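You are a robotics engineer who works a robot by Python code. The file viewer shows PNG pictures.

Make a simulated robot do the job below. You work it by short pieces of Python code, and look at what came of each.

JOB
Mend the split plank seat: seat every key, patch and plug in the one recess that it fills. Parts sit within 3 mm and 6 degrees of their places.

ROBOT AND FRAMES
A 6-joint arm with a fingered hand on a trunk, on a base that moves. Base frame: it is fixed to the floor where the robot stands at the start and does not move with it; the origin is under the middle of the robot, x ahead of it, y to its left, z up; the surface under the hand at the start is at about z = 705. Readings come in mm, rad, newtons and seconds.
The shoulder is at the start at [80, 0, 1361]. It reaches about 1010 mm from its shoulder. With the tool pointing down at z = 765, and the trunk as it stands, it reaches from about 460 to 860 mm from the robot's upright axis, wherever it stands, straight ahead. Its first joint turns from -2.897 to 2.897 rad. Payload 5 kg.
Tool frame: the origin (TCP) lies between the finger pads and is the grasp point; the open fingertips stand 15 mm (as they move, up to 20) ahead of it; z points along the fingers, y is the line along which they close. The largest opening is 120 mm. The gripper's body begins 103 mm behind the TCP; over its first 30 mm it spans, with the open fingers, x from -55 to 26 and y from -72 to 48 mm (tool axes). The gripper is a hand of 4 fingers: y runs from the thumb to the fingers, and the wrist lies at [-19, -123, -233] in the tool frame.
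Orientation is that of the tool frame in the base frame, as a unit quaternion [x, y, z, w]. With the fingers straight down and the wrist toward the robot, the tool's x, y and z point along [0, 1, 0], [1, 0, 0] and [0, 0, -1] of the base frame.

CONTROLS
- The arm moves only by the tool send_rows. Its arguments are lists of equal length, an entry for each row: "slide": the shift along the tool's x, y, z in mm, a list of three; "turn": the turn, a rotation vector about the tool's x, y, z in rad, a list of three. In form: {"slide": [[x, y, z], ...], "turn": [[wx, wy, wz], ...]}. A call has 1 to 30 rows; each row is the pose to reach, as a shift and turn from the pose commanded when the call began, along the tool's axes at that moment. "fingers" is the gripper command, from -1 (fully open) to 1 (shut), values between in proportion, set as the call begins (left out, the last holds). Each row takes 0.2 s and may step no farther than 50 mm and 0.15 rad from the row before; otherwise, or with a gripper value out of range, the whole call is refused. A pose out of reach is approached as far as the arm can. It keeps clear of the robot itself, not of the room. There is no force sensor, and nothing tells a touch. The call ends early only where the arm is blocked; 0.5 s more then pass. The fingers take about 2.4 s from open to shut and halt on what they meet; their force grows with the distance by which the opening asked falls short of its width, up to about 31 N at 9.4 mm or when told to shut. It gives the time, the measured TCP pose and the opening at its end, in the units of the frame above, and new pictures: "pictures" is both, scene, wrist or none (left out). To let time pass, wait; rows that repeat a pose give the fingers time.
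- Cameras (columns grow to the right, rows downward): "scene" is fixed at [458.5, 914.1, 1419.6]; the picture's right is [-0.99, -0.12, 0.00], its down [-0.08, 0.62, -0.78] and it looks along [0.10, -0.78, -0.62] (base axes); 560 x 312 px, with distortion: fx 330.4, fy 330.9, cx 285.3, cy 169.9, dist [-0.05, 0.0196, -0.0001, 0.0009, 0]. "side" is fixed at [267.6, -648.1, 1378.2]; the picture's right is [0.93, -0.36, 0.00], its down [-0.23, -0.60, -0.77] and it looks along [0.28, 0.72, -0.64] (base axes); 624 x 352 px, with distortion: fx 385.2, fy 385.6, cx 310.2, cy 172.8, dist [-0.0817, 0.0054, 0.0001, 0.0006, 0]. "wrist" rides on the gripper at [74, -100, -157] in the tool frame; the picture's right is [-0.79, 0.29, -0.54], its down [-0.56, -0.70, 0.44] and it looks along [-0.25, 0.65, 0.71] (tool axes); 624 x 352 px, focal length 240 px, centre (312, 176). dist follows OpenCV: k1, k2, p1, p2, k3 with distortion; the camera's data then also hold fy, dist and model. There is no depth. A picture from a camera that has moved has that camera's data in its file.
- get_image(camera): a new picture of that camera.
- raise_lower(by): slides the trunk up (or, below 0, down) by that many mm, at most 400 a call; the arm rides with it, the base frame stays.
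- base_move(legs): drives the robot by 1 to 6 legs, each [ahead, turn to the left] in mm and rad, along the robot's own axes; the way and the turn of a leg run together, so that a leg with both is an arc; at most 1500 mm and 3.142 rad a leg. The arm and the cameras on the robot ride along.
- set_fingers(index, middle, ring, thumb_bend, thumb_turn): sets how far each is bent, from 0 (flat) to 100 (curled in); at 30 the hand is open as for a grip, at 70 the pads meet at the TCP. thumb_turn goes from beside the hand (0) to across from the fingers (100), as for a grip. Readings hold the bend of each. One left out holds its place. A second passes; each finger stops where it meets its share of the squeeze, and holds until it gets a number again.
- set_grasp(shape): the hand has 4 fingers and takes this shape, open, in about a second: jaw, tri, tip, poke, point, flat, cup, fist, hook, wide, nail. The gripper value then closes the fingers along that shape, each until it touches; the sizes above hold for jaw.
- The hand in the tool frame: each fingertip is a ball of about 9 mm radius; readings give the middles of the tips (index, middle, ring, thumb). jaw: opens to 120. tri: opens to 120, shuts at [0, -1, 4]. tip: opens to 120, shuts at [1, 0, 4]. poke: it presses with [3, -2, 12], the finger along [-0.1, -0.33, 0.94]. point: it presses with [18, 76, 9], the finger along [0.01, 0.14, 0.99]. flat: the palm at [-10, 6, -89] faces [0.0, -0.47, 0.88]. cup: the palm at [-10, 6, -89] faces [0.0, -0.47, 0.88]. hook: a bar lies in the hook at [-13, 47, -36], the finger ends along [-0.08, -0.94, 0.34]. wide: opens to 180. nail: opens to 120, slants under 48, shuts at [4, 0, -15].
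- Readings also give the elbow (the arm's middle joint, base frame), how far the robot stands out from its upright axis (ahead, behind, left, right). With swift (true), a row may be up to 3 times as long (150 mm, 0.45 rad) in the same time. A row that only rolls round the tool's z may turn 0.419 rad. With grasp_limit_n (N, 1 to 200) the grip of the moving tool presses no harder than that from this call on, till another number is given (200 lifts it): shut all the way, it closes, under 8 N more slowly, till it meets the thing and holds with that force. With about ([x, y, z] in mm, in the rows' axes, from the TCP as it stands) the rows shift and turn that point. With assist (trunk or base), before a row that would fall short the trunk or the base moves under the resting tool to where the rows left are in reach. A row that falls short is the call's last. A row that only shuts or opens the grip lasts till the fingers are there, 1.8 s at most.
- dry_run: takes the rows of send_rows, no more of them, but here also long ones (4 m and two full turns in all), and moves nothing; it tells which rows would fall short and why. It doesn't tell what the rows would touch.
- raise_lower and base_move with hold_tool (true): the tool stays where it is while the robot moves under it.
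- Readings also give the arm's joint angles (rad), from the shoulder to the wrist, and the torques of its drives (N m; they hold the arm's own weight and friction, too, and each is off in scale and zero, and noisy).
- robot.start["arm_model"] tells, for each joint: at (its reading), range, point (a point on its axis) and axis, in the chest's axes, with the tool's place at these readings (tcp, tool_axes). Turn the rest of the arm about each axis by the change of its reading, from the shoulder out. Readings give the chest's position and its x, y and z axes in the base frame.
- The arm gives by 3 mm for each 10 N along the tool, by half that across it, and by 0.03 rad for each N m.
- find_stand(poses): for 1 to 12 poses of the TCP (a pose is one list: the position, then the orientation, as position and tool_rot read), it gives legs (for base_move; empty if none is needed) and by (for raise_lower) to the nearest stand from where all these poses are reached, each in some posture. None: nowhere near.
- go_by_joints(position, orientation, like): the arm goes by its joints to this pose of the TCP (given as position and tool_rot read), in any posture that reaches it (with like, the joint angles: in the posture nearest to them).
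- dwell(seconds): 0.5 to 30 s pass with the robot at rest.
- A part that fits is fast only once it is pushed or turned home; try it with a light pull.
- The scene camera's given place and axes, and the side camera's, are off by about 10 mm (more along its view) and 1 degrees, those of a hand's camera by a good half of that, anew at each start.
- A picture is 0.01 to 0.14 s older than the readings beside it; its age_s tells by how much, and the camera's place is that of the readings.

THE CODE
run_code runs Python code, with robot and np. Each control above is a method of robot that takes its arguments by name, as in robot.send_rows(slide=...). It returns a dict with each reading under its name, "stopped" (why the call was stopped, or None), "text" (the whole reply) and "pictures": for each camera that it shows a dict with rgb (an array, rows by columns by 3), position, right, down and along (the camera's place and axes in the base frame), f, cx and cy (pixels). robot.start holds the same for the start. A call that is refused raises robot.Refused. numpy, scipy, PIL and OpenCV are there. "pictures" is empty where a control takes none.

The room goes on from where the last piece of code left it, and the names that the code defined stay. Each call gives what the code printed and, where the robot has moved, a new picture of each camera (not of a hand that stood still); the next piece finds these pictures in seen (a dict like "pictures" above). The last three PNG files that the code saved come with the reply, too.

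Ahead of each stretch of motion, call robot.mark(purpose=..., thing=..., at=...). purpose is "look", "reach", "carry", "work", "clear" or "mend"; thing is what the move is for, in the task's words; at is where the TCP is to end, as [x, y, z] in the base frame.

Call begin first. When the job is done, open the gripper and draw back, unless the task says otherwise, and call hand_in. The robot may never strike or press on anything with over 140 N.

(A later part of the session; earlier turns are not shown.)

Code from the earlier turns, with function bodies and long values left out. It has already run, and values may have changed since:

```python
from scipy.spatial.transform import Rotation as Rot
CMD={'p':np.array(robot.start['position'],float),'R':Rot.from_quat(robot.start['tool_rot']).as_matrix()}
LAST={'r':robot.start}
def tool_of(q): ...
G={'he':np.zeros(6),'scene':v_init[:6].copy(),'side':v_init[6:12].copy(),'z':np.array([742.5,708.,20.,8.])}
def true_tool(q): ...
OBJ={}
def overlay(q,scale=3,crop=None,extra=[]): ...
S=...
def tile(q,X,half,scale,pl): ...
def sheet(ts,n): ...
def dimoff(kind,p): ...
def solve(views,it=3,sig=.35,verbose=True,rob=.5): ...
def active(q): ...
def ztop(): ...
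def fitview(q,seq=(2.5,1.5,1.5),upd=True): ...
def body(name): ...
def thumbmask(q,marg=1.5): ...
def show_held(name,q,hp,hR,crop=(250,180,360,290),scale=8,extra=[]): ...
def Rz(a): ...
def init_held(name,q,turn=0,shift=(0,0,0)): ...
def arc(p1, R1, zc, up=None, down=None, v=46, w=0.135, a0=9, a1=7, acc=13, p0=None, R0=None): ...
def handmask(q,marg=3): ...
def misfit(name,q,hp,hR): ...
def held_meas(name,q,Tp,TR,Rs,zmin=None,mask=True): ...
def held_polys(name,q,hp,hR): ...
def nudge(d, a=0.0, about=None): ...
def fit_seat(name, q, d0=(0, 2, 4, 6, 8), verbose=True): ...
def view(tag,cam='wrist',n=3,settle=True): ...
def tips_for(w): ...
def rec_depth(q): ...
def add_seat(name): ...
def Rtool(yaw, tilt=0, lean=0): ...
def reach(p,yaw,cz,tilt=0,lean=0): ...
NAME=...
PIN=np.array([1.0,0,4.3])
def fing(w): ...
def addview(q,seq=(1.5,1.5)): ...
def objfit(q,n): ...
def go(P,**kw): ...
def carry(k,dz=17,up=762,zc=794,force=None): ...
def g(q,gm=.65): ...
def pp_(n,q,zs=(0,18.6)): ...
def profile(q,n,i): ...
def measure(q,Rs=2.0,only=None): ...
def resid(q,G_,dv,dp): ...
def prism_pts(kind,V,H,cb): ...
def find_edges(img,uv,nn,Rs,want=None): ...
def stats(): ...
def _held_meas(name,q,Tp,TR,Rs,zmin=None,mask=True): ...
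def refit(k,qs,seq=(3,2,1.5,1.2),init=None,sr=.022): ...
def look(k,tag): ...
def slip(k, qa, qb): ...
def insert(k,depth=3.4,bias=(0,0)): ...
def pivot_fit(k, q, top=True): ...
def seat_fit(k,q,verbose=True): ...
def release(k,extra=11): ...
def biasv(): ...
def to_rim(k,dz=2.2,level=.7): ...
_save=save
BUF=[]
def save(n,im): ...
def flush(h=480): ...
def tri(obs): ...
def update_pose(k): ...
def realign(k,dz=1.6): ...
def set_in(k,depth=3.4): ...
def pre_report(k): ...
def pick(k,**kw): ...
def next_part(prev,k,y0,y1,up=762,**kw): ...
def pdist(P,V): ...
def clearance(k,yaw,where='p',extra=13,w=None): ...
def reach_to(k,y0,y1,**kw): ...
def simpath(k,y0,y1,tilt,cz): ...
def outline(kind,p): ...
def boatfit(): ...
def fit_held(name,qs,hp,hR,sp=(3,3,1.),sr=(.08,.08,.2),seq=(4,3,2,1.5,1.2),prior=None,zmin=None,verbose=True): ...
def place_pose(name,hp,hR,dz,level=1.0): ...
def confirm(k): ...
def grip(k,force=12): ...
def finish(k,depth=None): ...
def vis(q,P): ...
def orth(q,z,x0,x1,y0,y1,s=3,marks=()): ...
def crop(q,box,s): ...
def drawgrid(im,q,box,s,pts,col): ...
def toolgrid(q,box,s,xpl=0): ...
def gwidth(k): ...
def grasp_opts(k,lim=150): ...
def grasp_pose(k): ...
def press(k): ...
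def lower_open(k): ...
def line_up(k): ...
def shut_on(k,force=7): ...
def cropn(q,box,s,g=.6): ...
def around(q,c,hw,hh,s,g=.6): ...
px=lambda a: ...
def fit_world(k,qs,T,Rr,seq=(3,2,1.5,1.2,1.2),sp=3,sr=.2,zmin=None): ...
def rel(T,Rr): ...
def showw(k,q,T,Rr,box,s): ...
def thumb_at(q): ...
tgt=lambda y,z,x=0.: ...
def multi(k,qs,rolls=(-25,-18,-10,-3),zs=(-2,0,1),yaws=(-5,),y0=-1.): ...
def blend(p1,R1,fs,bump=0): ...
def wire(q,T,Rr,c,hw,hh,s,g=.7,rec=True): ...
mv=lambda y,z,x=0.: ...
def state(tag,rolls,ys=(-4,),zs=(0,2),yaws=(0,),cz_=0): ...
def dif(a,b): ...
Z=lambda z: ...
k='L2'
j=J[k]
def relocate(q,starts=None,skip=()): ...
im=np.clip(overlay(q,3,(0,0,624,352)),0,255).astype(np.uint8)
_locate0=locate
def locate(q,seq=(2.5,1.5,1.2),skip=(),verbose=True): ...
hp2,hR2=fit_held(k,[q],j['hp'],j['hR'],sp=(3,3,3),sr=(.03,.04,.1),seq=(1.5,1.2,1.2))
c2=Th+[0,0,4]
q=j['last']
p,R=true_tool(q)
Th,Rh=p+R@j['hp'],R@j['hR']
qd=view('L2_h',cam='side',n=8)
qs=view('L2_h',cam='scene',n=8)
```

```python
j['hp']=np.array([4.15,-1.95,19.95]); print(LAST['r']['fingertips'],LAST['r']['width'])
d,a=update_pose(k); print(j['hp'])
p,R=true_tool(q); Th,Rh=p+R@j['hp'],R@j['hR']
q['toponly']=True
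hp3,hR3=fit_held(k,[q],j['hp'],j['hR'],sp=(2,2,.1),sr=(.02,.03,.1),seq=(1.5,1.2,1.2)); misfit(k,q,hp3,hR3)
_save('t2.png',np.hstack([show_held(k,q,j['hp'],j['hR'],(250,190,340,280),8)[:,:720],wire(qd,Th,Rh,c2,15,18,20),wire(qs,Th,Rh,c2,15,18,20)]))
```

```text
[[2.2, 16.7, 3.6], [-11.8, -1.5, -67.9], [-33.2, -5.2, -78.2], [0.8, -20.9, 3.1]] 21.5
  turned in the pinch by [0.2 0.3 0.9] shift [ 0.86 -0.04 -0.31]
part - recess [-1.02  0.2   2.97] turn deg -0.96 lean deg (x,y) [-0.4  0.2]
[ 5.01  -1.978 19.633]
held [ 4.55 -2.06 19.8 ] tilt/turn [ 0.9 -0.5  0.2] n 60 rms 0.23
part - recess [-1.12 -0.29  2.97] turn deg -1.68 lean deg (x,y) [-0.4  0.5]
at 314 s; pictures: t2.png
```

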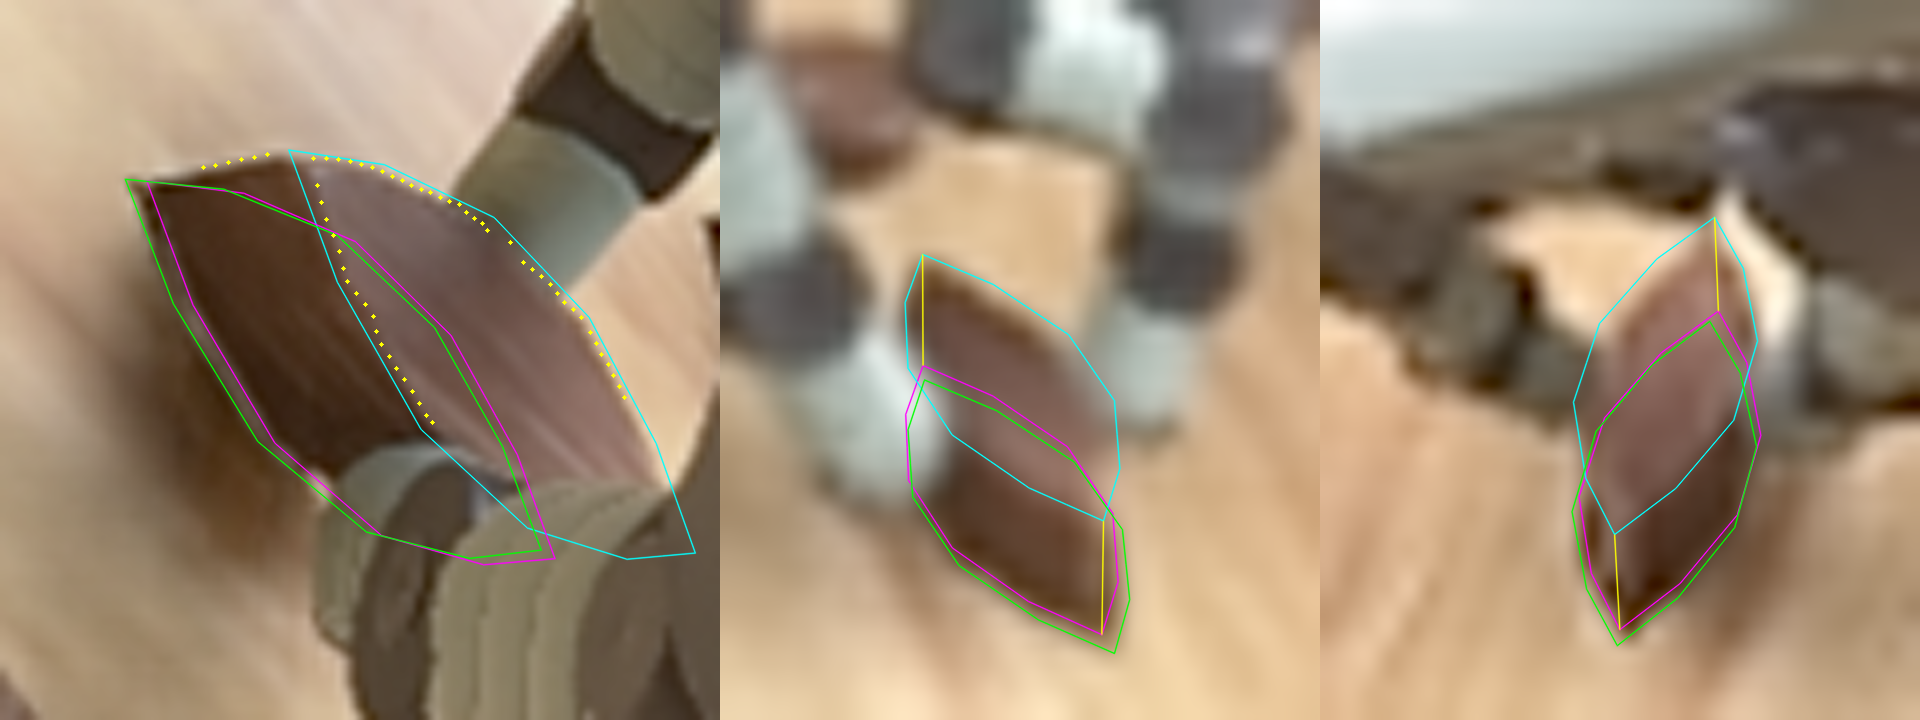

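```python
j['hp']=.25*j['hp']+.75*hp3; j['hR']=j['hR']@Rot.from_rotvec(.75*Rot.from_matrix(j['hR'].T@hR3).as_rotvec()).as_matrix(); q['held']=(k,j['hp'],j['hR'])
d,a=realign(k,dz=1.5); BUF.clear()
q=j['last']; p,R=true_tool(q); Th,Rh=p+R@j['hp'],R@j['hR']; print(biasv())
hp3,hR3=fit_held(k,[q],j['hp'],j['hR'],sp=(2,2,.1),sr=(.02,.03,.1),seq=(1.5,1.2,1.2)); misfit(k,q,hp3,hR3)
qd=view('L2_h',cam='side',n=8); qs=view('L2_h',cam='scene',n=8)
_save('t2.png',np.hstack([show_held(k,q,j['hp'],j['hR'],(250,190,340,280),8)[:,:720],wire(qd,Th,Rh,c2,15,18,20),wire(qs,Th,Rh,c2,15,18,20)]))
```

```text
part - recess [-1.09 -0.17  2.97] turn deg -1.5 lean deg (x,y) [-0.4  0.4]
  cam L2_rim n 641 rms 0.32 dv [0.98 0.91 0.32] sd [0.02 0.03 0.07] true-cmd [ 2.14  1.18 -0.02] [-0.17  0.05 -0.16]
part - recess [0.45 0.02 0.96] turn deg 0.25 lean deg (x,y) [-0.4  0.1]
  slip px [0.0, -0.02, -0.01] torque 20.74 9.43
[ 0.25  -0.281  0.   ]
held [ 4.28 -2.07 19.9 ] tilt/turn [ 1.2 -0.6  0.6] n 62 rms 0.21
part - recess [ 0.43 -0.39  0.95] turn deg -0.33 lean deg (x,y) [-0.4  0.5]
at 315 s; pictures: scene, wrist, side, t2.png
```

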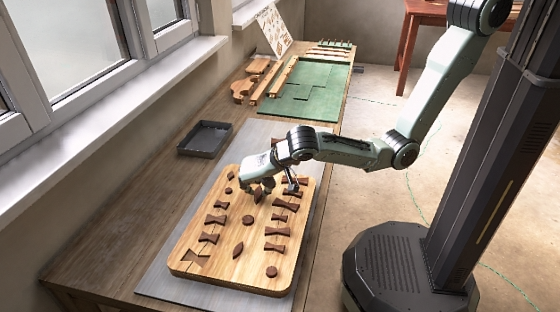

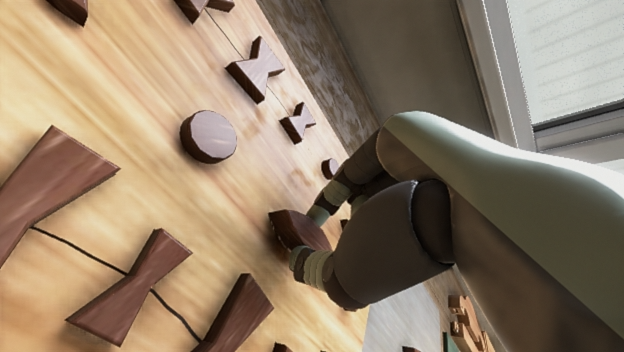

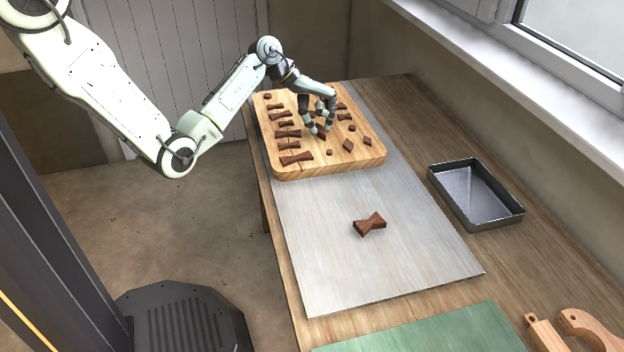

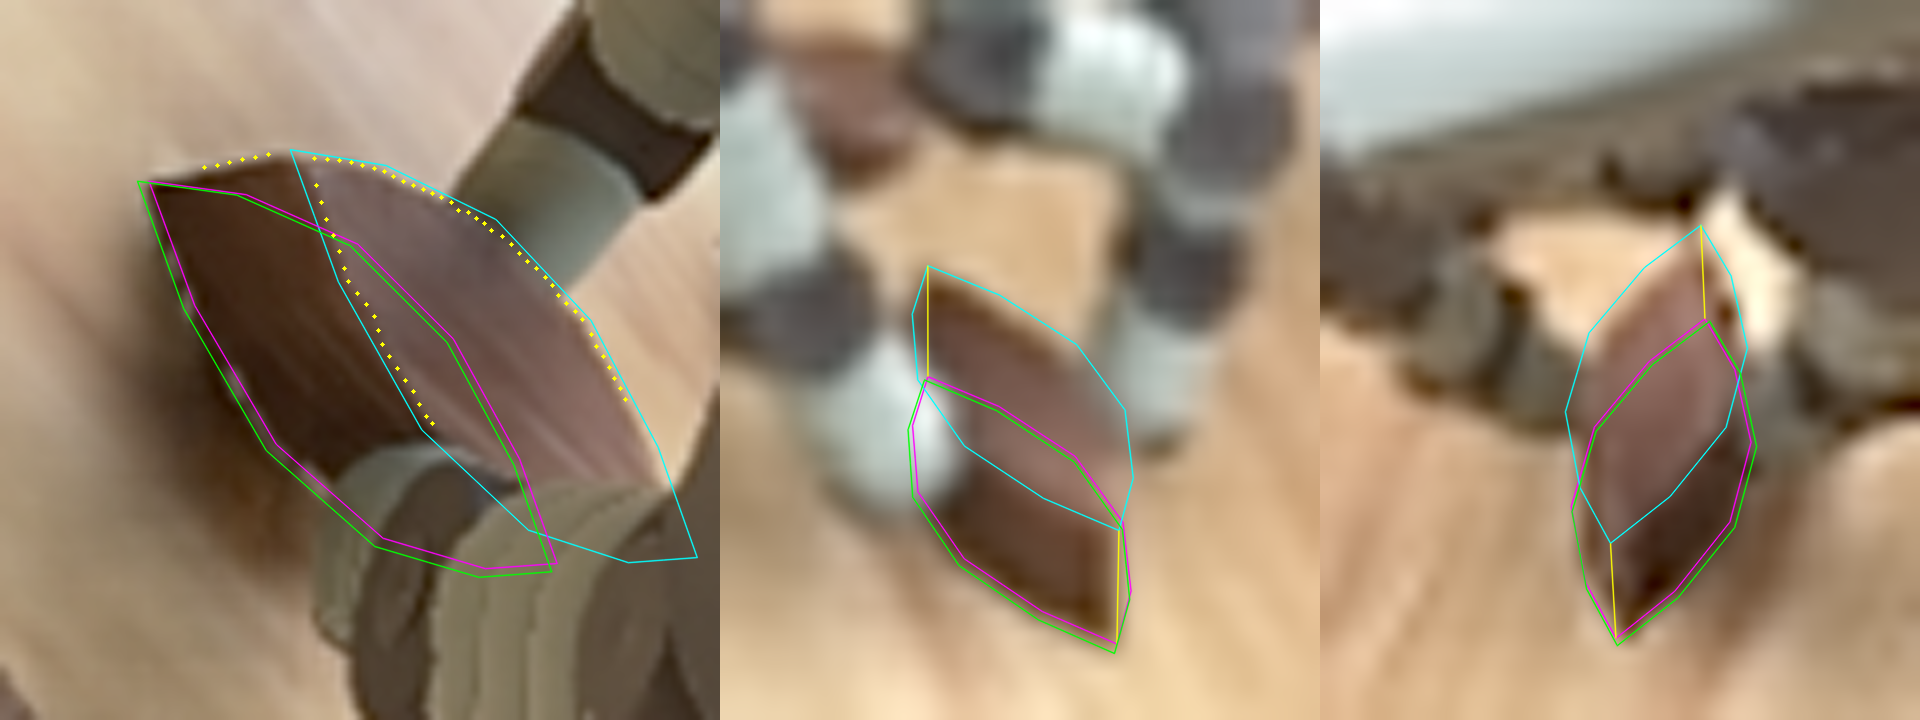

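```python
j['hp']=.6*j['hp']+.4*hp3; j['hR']=j['hR']@Rot.from_rotvec(.4*Rot.from_matrix(j['hR'].T@hR3).as_rotvec()).as_matrix(); qr=j['last']
d,a=insert(k,3.2,(.15,-.2)); s_=slip(k,qr,j['last']); BUF.clear()
q=j['last']; p,R=true_tool(q); Th,Rh=p+R@j['hp'],R@j['hR']; print(s_,LAST['r']['width'],LAST['r']['fingertips'])
box=(250,195,340,275)
_save('t2.png',np.hstack([cropn(qr,box,7),cropn(q,box,7),dif(qr,q)]))
```

```text
part - recess [ 0.44 -0.14  0.95] turn deg 0.02 lean deg (x,y) [-0.4  0.2]
  cam L2_in n 644 rms 0.34 dv [ 1.41 -0.51  0.39] sd [0.03 0.03 0.07] true-cmd [2.6  1.23 1.3 ] [-0.14  0.01 -0.15]
part - recess [ 0.63 -0.13 -1.89] turn deg 0.01 lean deg (x,y) [-0.4  0.2]
  slip px [1.04, 0.38, 0.38] torque 18.41 9.35
[1.04, 0.37, 0.39] 21.4 [[1.6, 16.4, 4.3], [-11.8, -1.5, -67.9], [-33.2, -5.2, -78.2], [0.8, -20.9, 3.1]]
at 316 s; pictures: scene, wrist, side, t2.png
```

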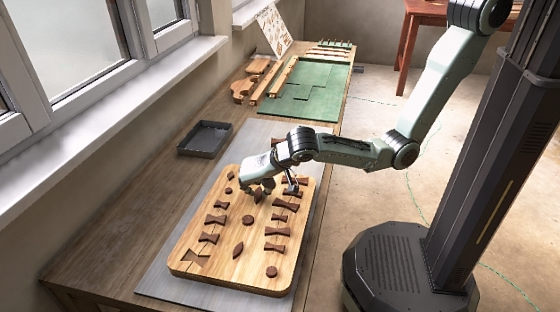

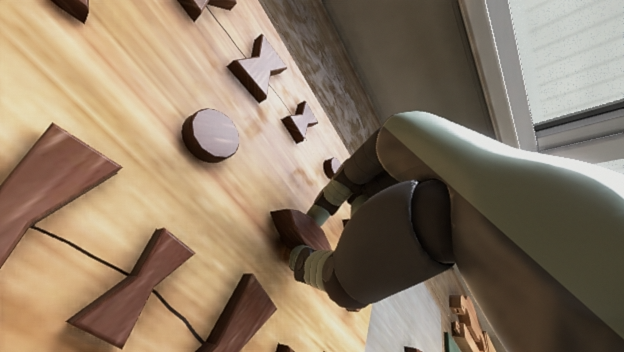

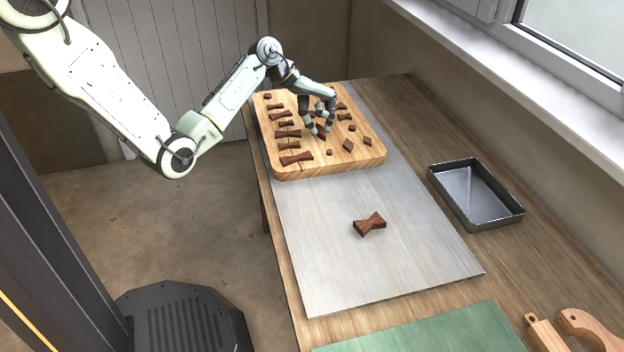

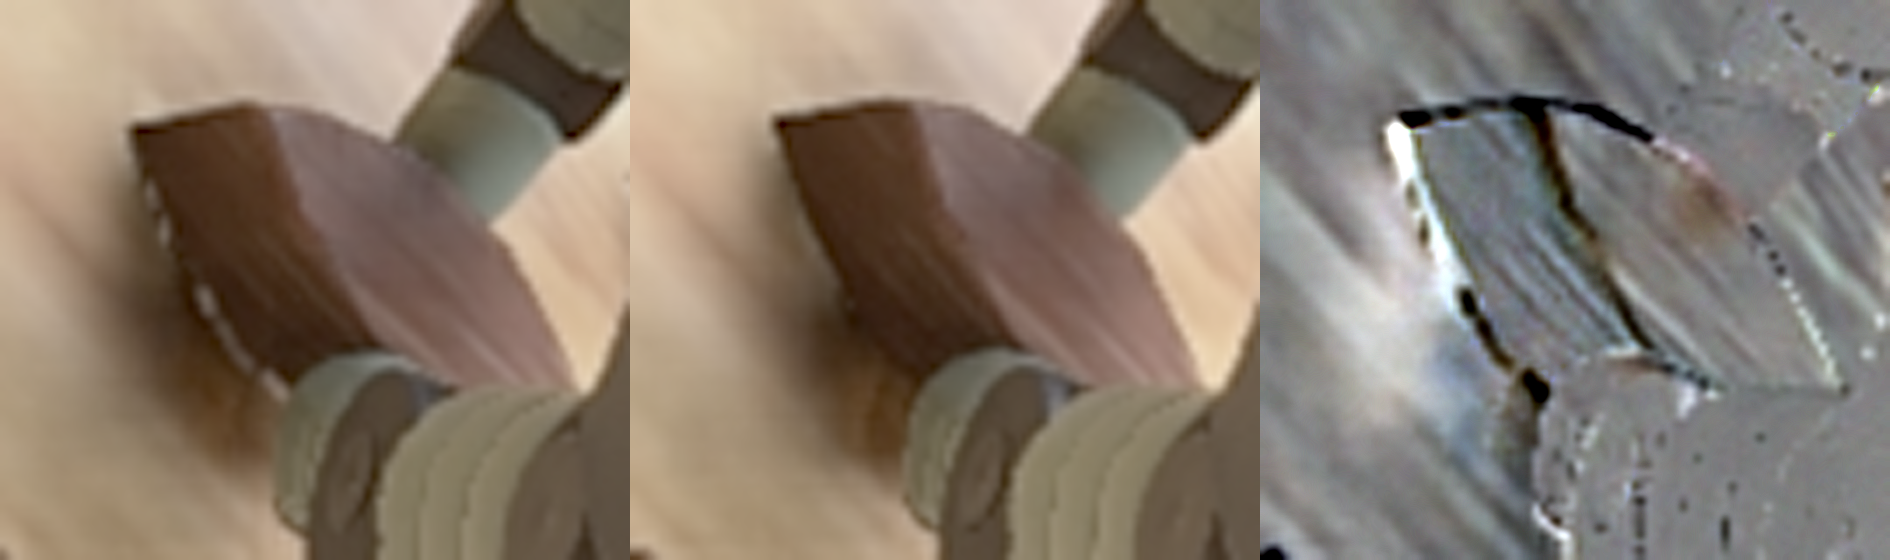

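```python
qin=q
go([nudge([-.6,-.8,0]),nudge([-1.0,-1.4,0])]); d,a=look(k,'in2'); q=j['last']; print(slip(k,qr,q),LAST['r']['fingertips'])
p,R=true_tool(q); q['toponly']=True
hp4,hR4=fit_held(k,[q],j['hp'],j['hR'],sp=(1,1,.5),sr=(.03,.08,.02),seq=(2,1.5,1.2)); misfit(k,q,hp4,hR4)
_save('t2.png',np.hstack([cropn(q,box,7),dif(qin,q),dif(qr,q)]))
```

```text
cam L2_in2 n 635 rms 0.32 dv [ 1.44  1.03 -1.12] sd [0.03 0.03 0.07] true-cmd [2.92 1.62 1.01] [-0.12  0.04 -0.15]
part - recess [-0.07 -1.14 -2.17] turn deg 0.0 lean deg (x,y) [-0.4  0.2]
  slip px [2.18, 0.64, 2.07] torque 17.5 8.67
[2.18, 0.63, 2.08] [[1.6, 16.4, 4.3], [-11.8, -1.5, -67.9], [-33.2, -5.2, -78.2], [1.2, -19.9, 2.4]]
held [ 5.61 -1.03 19.51] tilt/turn [-2.4 -0.2  1. ] n 61 rms 0.31
part - recess [ 0.95  0.   -2.22] turn deg -0.83 lean deg (x,y) [-0.  -3.2]
at 316 s; pictures: scene, wrist, side, t2.png
```

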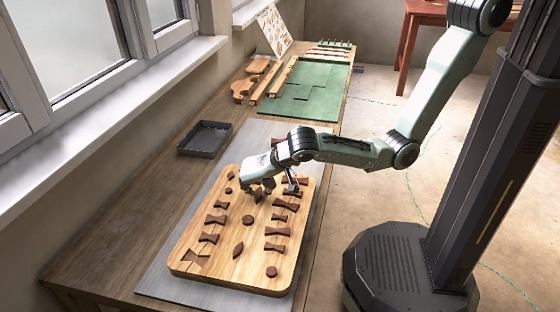

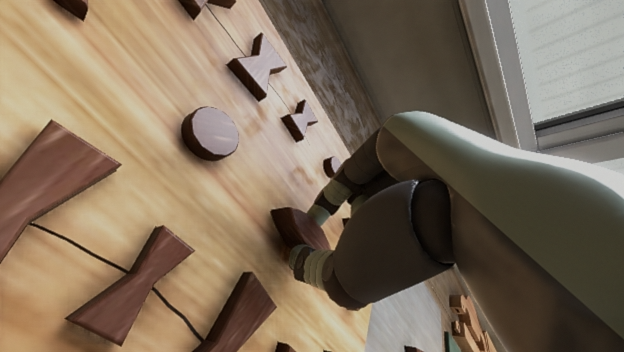

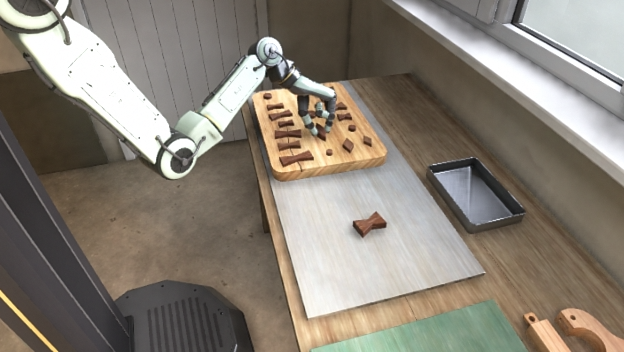

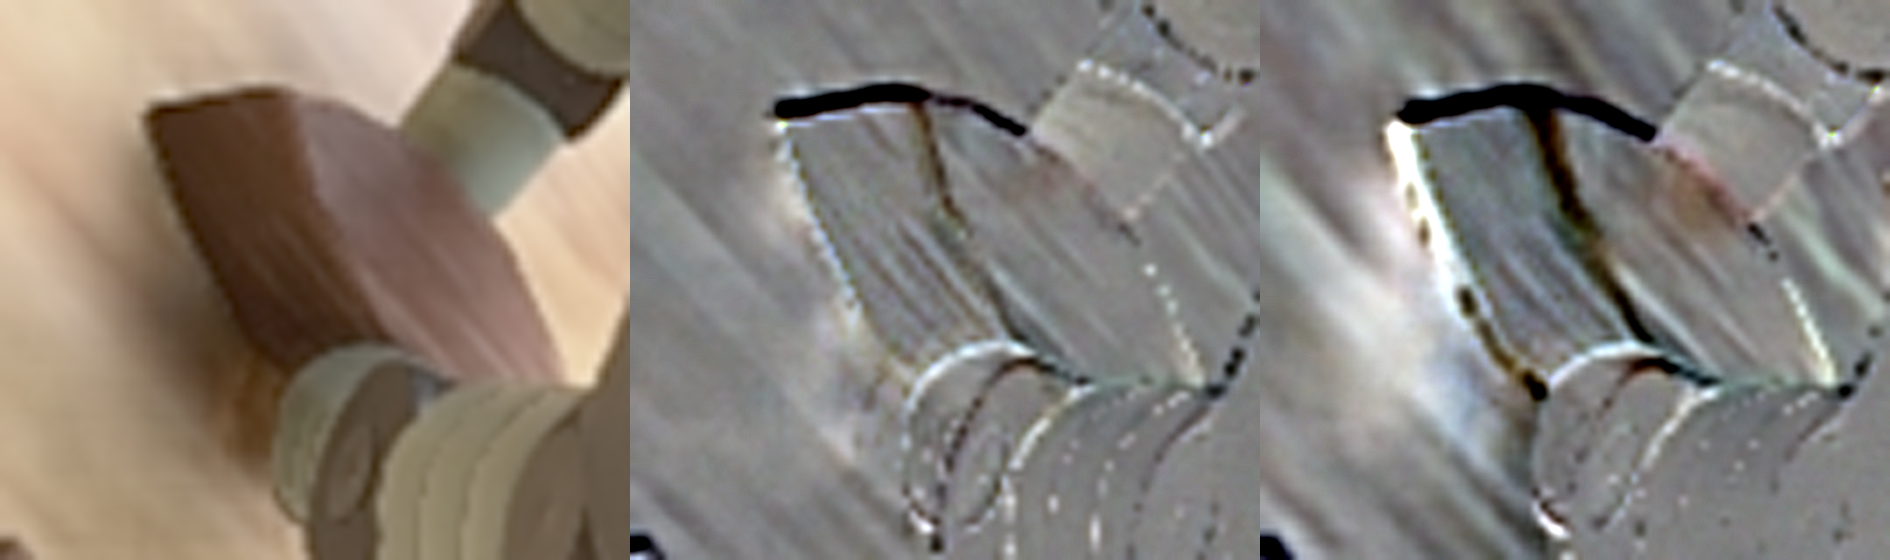

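```python
q=view('L2_in2',n=8); q['held']=(k,hp4,hR4); q['toponly']=True; locate(q); j['last']=q; p,R=true_tool(q)
hp4,hR4=fit_held(k,[q],hp4,hR4,sp=(1,1,.5),sr=(.03,.05,.03),seq=(1.5,1.2,1.2)); misfit(k,q,hp4,hR4)
Th,Rh=p+R@hp4,R@hR4; ro=OBJ['r'+k]['p']; _,V,H=body(k)
for s_ in(1,-1): 
    t=Th+Rh@np.array([s_*V[:,0].max(),0,0]); print('tip',(t-np.r_[ro[:2],G['z'][0]]).round(2))
print('recess tips',(np.array([np.cos(ro[2]),np.sin(ro[2])])*ro[3]/2).round(2))
qd=view('L2_h',cam='side',n=10); qs=view('L2_h',cam='scene',n=10); ct=np.r_[ro[0]+0,ro[1]+28,G['z'][0]+3]
a=wire(q,Th,Rh,ct,20,22,16,.55); b=around(q,ct,20,22,16,.55)[0]
_save('t2.png',np.hstack([a,b,wire(qs,Th,Rh,c2,13,16,22)]))
```

```text
cam L2_in2 n 633 rms 0.33 dv [ 1.45  1.03 -1.12] sd [0.03 0.03 0.07] true-cmd [2.92 1.62 1.01] [-0.12  0.04 -0.15]
held [ 5.72 -0.94 19.5 ] tilt/turn [-2.6 -0.6  0.9] n 62 rms 0.29
part - recess [ 1.05  0.11 -2.25] turn deg -0.73 lean deg (x,y) [-0.4 -3.4]
tip [ 1.78 36.   -0.13]
tip [  0.31 -35.77  -4.37]
recess tips [ -0.28 -36.59]
at 316 s; pictures: t2.png
```

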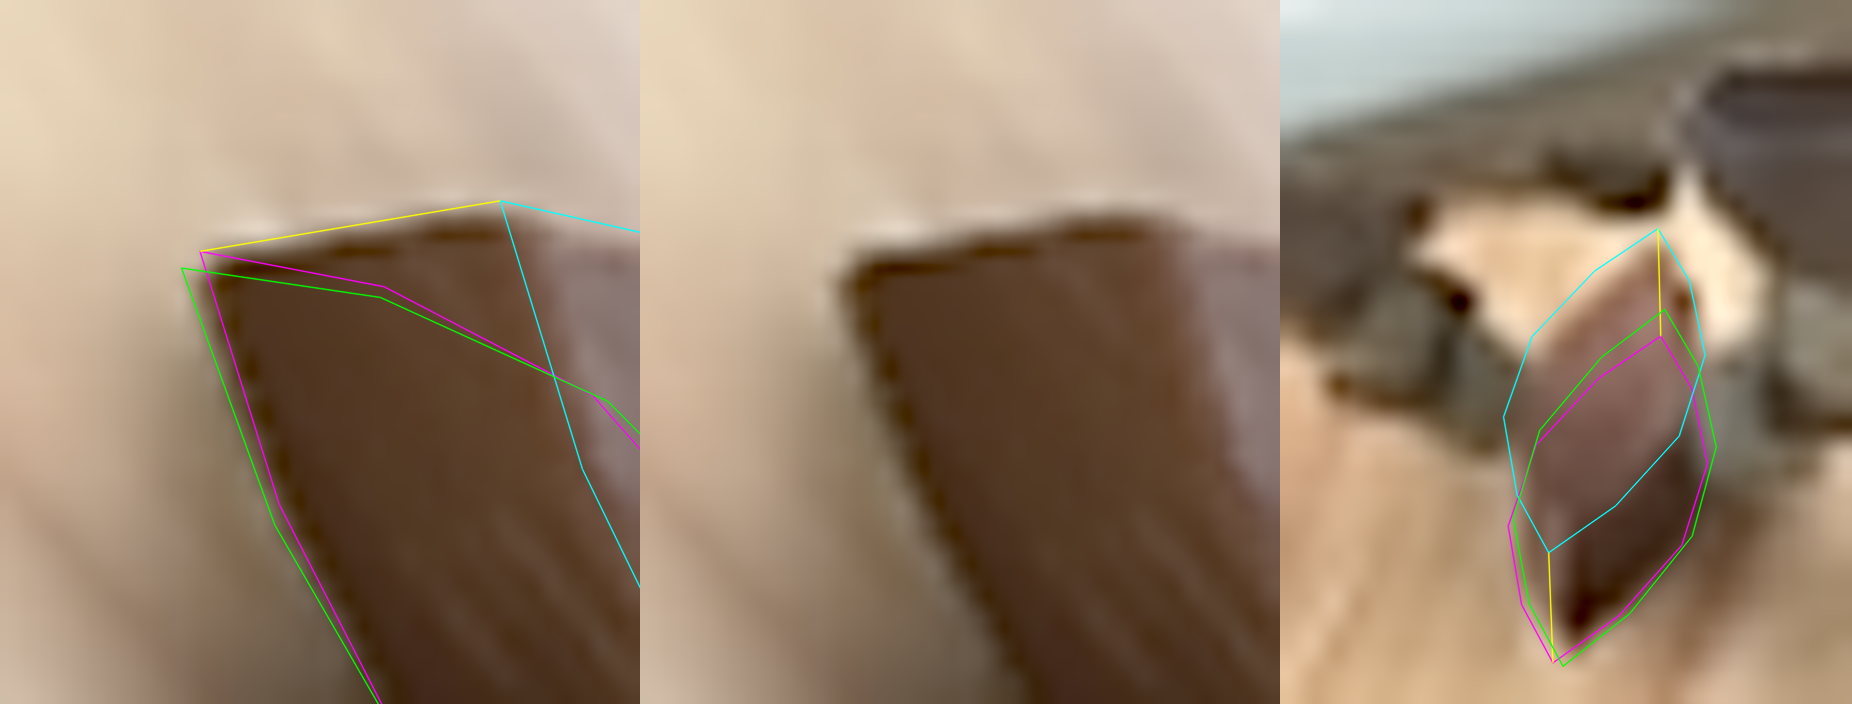

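```python
def pose_about(dp,rv):
    Q=Rot.from_rotvec(rv).as_matrix(); c_=CMD['p']+CMD['R']@PIN; R_=Q@CMD['R']; return c_+np.array(dp)-R_@PIN,R_
qin2=q
go([pose_about([0,0,1.0],[0,0,0]),pose_about([0,0,1.7],[0,0,0])]); d,a=look(k,'up'); qup=j['last']; print(slip(k,qr,qup))
p,R=true_tool(qup); hp5,hR5=fit_held(k,[qup],hp4,hR4,sp=(1,1,.3),sr=(.03,.05,.03),seq=(2,1.5,1.2)); misfit(k,qup,hp5,hR5)
Th,Rh=p+R@hp5,R@hR5
for s_ in(1,-1): print('tip',(Th+Rh@np.array([s_*V[:,0].max(),0,0])-np.r_[ro[:2],G['z'][0]]).round(2))
_save('t2.png',np.hstack([wire(qup,Th,Rh,ct,20,20,14,.55),dif(qin2,qup),dif(qr,qup)]))
```

```text
cam L2_up n 653 rms 0.32 dv [ 0.55  0.14 -0.85] sd [0.03 0.03 0.07] true-cmd [2.17 1.56 0.22] [-0.14  0.03 -0.15]
part - recess [-0.81 -1.21 -1.27] turn deg 0.01 lean deg (x,y) [-0.4  0.2]
  slip px [2.56, 0.84, 2.69] torque 19.12 8.79
[2.56, 0.83, 2.7]
held [ 5.6  -0.9  19.53] tilt/turn [-1.2 -0.7  1.8] n 61 rms 0.2
part - recess [ 0.34 -0.08 -1.32] turn deg -1.54 lean deg (x,y) [-0.5 -2. ]
tip [ 1.59 35.83 -0.07]
tip [ -0.91 -35.99  -2.58]
at 317 s; pictures: scene, wrist, side, t2.png
```

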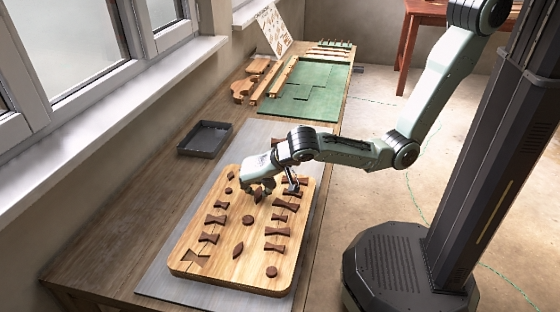

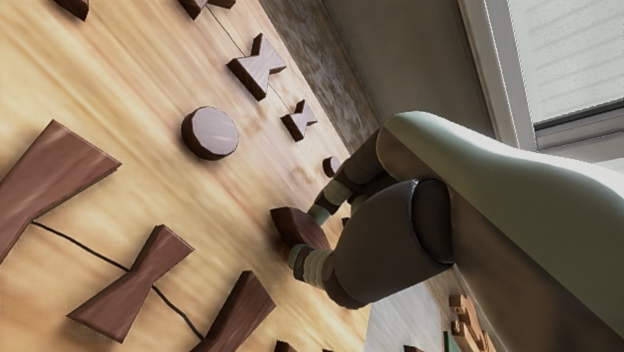

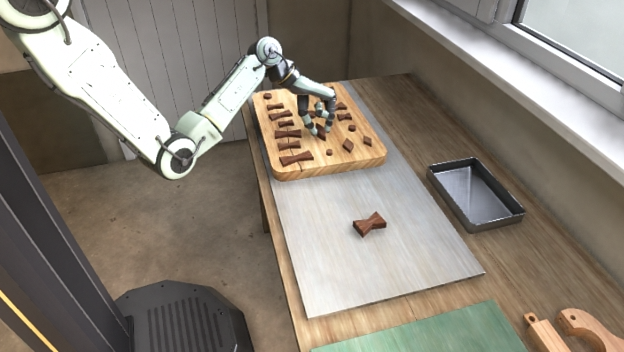

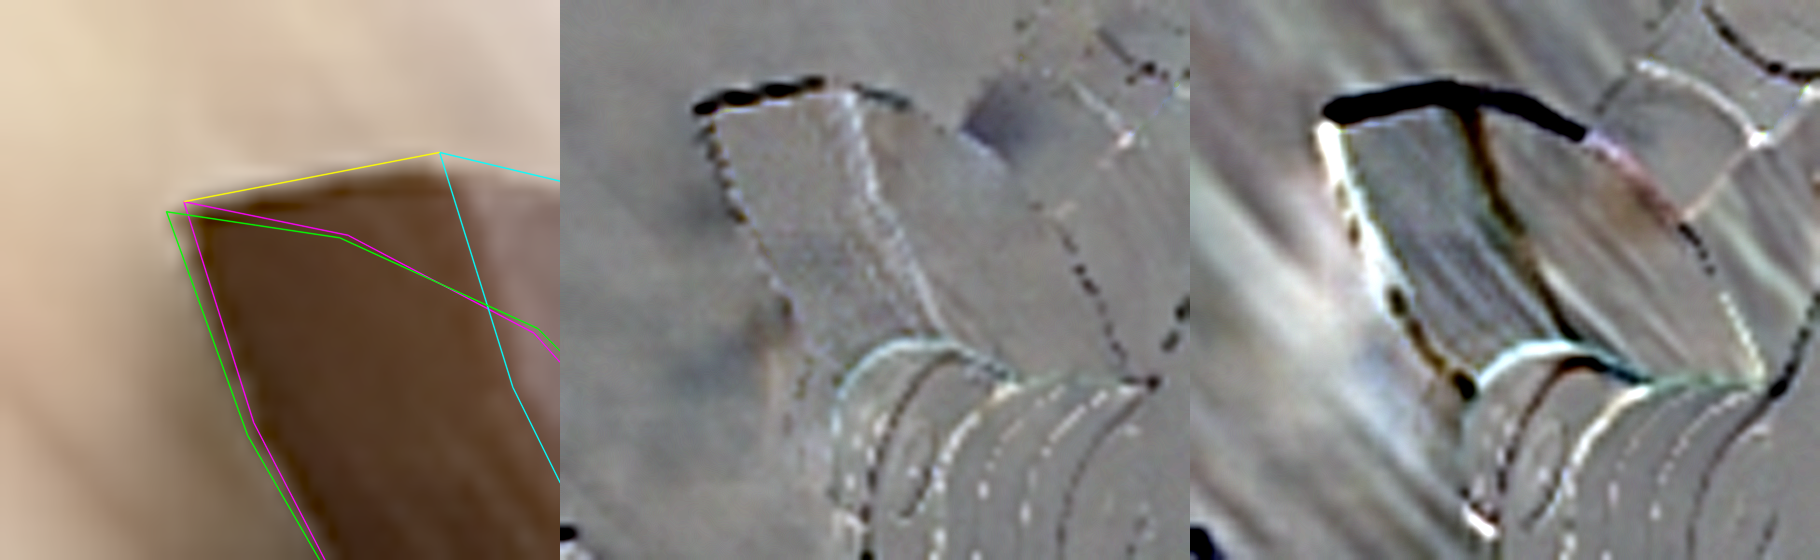

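```python
robot.mark(purpose='mend',thing=NAME[k]+': free its point from the rim and set it in anew',at=(CMD['p']+[0,.8,-2]).tolist())
go([pose_about([0,.3,1.6],[0,0,0]),pose_about([0,.7,2.9],[0,0,0])]); d,a=look(k,'up2'); qup2=j['last']; print(slip(k,qr,qup2))
p,R=true_tool(qup2); hp6,hR6=fit_held(k,[qup2],hp3,hR3,sp=(1.5,1.5,.15),sr=(.02,.04,.05),seq=(2.5,1.5,1.2,1.2)); misfit(k,qup2,hp6,hR6)
Th,Rh=p+R@hp6,R@hR6
for s_ in(1,-1): print('tip',(Th+Rh@np.array([s_*V[:,0].max(),0,0])-np.r_[ro[:2],G['z'][0]]).round(2))
_save('t2.png',np.hstack([show_held(k,qup2,hp6,hR6,box,7)[:,:630],dif(qup,qup2),dif(qr,qup2)]))
```

```text
cam L2_up2 n 651 rms 0.3 dv [ 1.33  0.93 -0.44] sd [0.02 0.04 0.06] true-cmd [1.8  1.03 0.62] [-0.16  0.09 -0.17]
part - recess [-1.2  -1.04  2.03] turn deg -0.02 lean deg (x,y) [-0.3  0.2]
  slip px [1.25, 0.63, 0.79] torque 19.89 9.98
[1.25, 0.62, 0.81]
held [ 4.03 -1.22 20.01] tilt/turn [ 0.7 -0.   1.1] n 62 rms 0.26
part - recess [-0.36 -1.56  2.03] turn deg -0.88 lean deg (x,y) [ 0.2 -0.1]
tip [ 0.47 34.39  2.06]
tip [ -1.19 -37.5    1.99]
at 318 s; pictures: scene, wrist, side, t2.png
```

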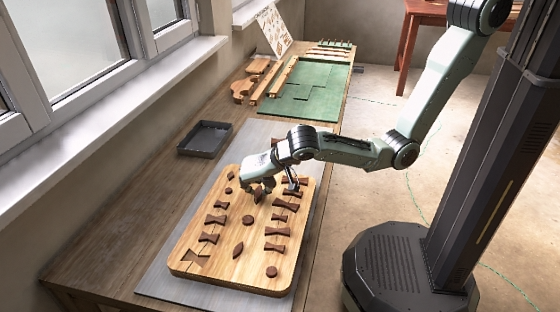

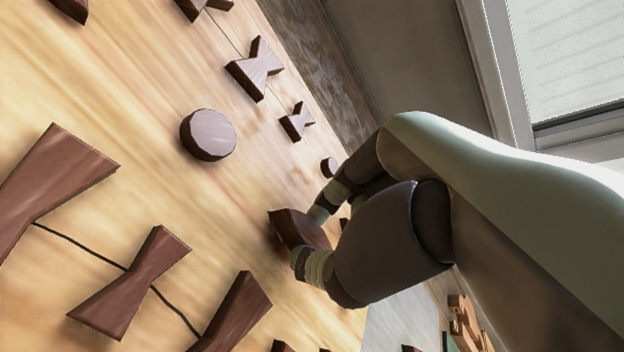

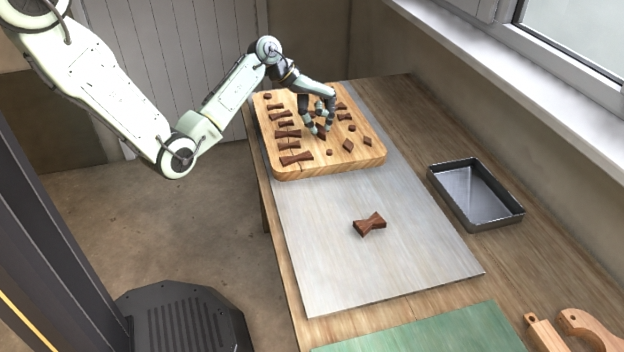

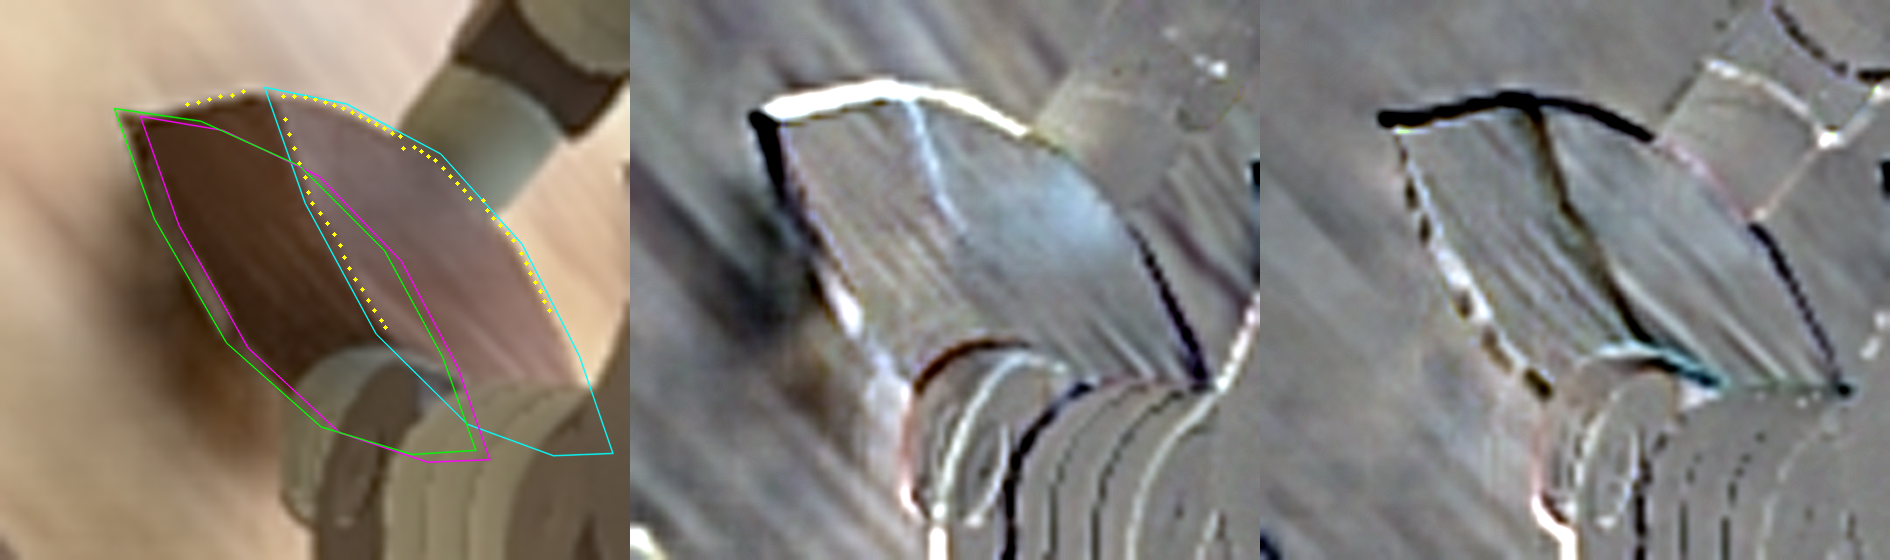

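```python
j.update(hp=hp6,hR=hR6,hover=qup2)
go([pose_about([-.15,.9,-.4],[0,0,np.radians(.55)]),pose_about([-.25,1.35,-1.0],[0,0,np.radians(.85)])]); d,a=look(k,'rim'); qr2=j['last']
p,R=true_tool(qr2); hp7,hR7=fit_held(k,[qr2],hp6,hR6,sp=(1.5,1.5,.15),sr=(.02,.04,.05),seq=(1.5,1.2,1.2)); misfit(k,qr2,hp7,hR7)
Th,Rh=p+R@hp7,R@hR7
for s_ in(1,-1): print('tip',(Th+Rh@np.array([s_*V[:,0].max(),0,0])-np.r_[ro[:2],G['z'][0]]).round(2))
_save('t2.png',np.hstack([show_held(k,qr2,hp7,hR7,box,7)[:,:630],wire(qr2,Th,Rh,ct,20,20,14,.55),dif(qup2,qr2)]))
```

```text
cam L2_rim n 656 rms 0.29 dv [-0.43 -0.24  0.1 ] sd [0.02 0.04 0.06] true-cmd [2.05 1.13 0.67] [-0.19  0.11 -0.15]
part - recess [-0.34 -0.13  1.09] turn deg -0.0 lean deg (x,y) [ 0.2 -0. ]
  slip px [0.01, -0.0, -0.02] torque 19.35 10.05
held [ 3.77 -1.35 20.1 ] tilt/turn [0.9 0.3 1.5] n 62 rms 0.27
part - recess [-0.46 -0.4   1.08] turn deg -0.42 lean deg (x,y) [0.6 0.2]
tip [ 0.08 35.55  0.94]
tip [ -1.   -36.35   1.23]
at 318 s; pictures: scene, wrist, side, t2.png
```

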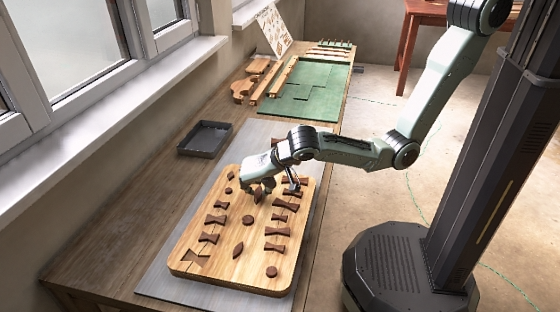

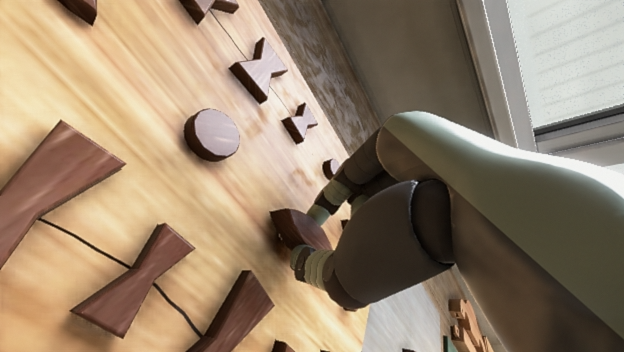

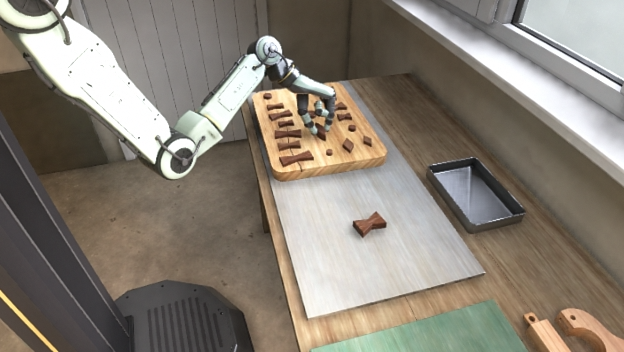

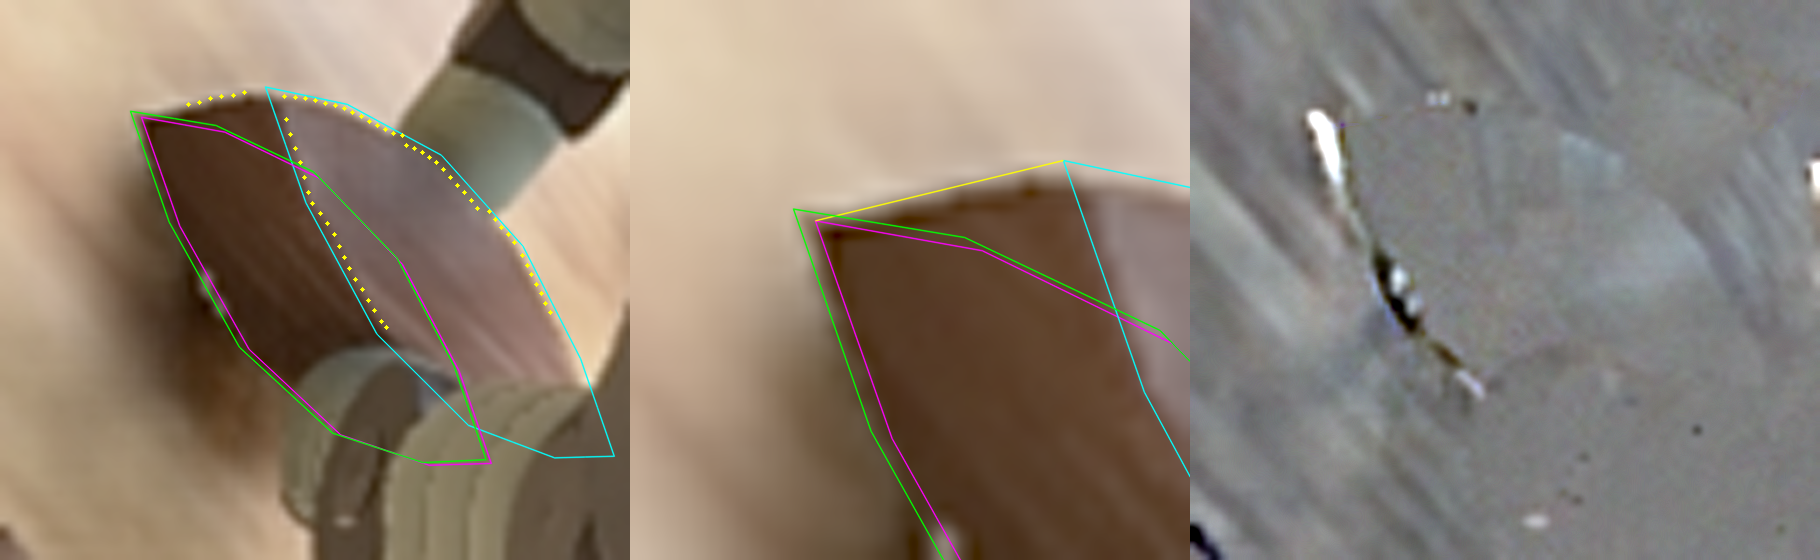

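```python
go([pose_about([.1,.1,-.8],[0,0,0]),pose_about([.1,.1,-2.2],[0,0,0]),pose_about([.1,.1,-4.0],[0,0,0])]); d,a=look(k,'in'); q=j['last']; print(slip(k,qr2,q),LAST['r']['fingertips'])
_save('t2.png',np.hstack([cropn(qr2,box,7),cropn(q,box,7),dif(qr2,q)]))
```

```text
cam L2_in n 651 rms 0.3 dv [ 0.93 -0.76 -0.06] sd [0.02 0.04 0.06] true-cmd [2.35 1.16 2.22] [-0.13  0.03 -0.19]
part - recess [ 0.09  0.02 -1.37] turn deg -0.04 lean deg (x,y) [ 0.2 -0.1]
  slip px [0.11, 0.11, -1.02] torque 18.16 8.49
[0.1, 0.12, -1.0] [[0.4, 17.9, 4.8], [-11.8, -1.5, -67.9], [-33.2, -5.2, -78.2], [0.5, -19.8, 4.1]]
at 319 s; pictures: scene, wrist, side, t2.png
```

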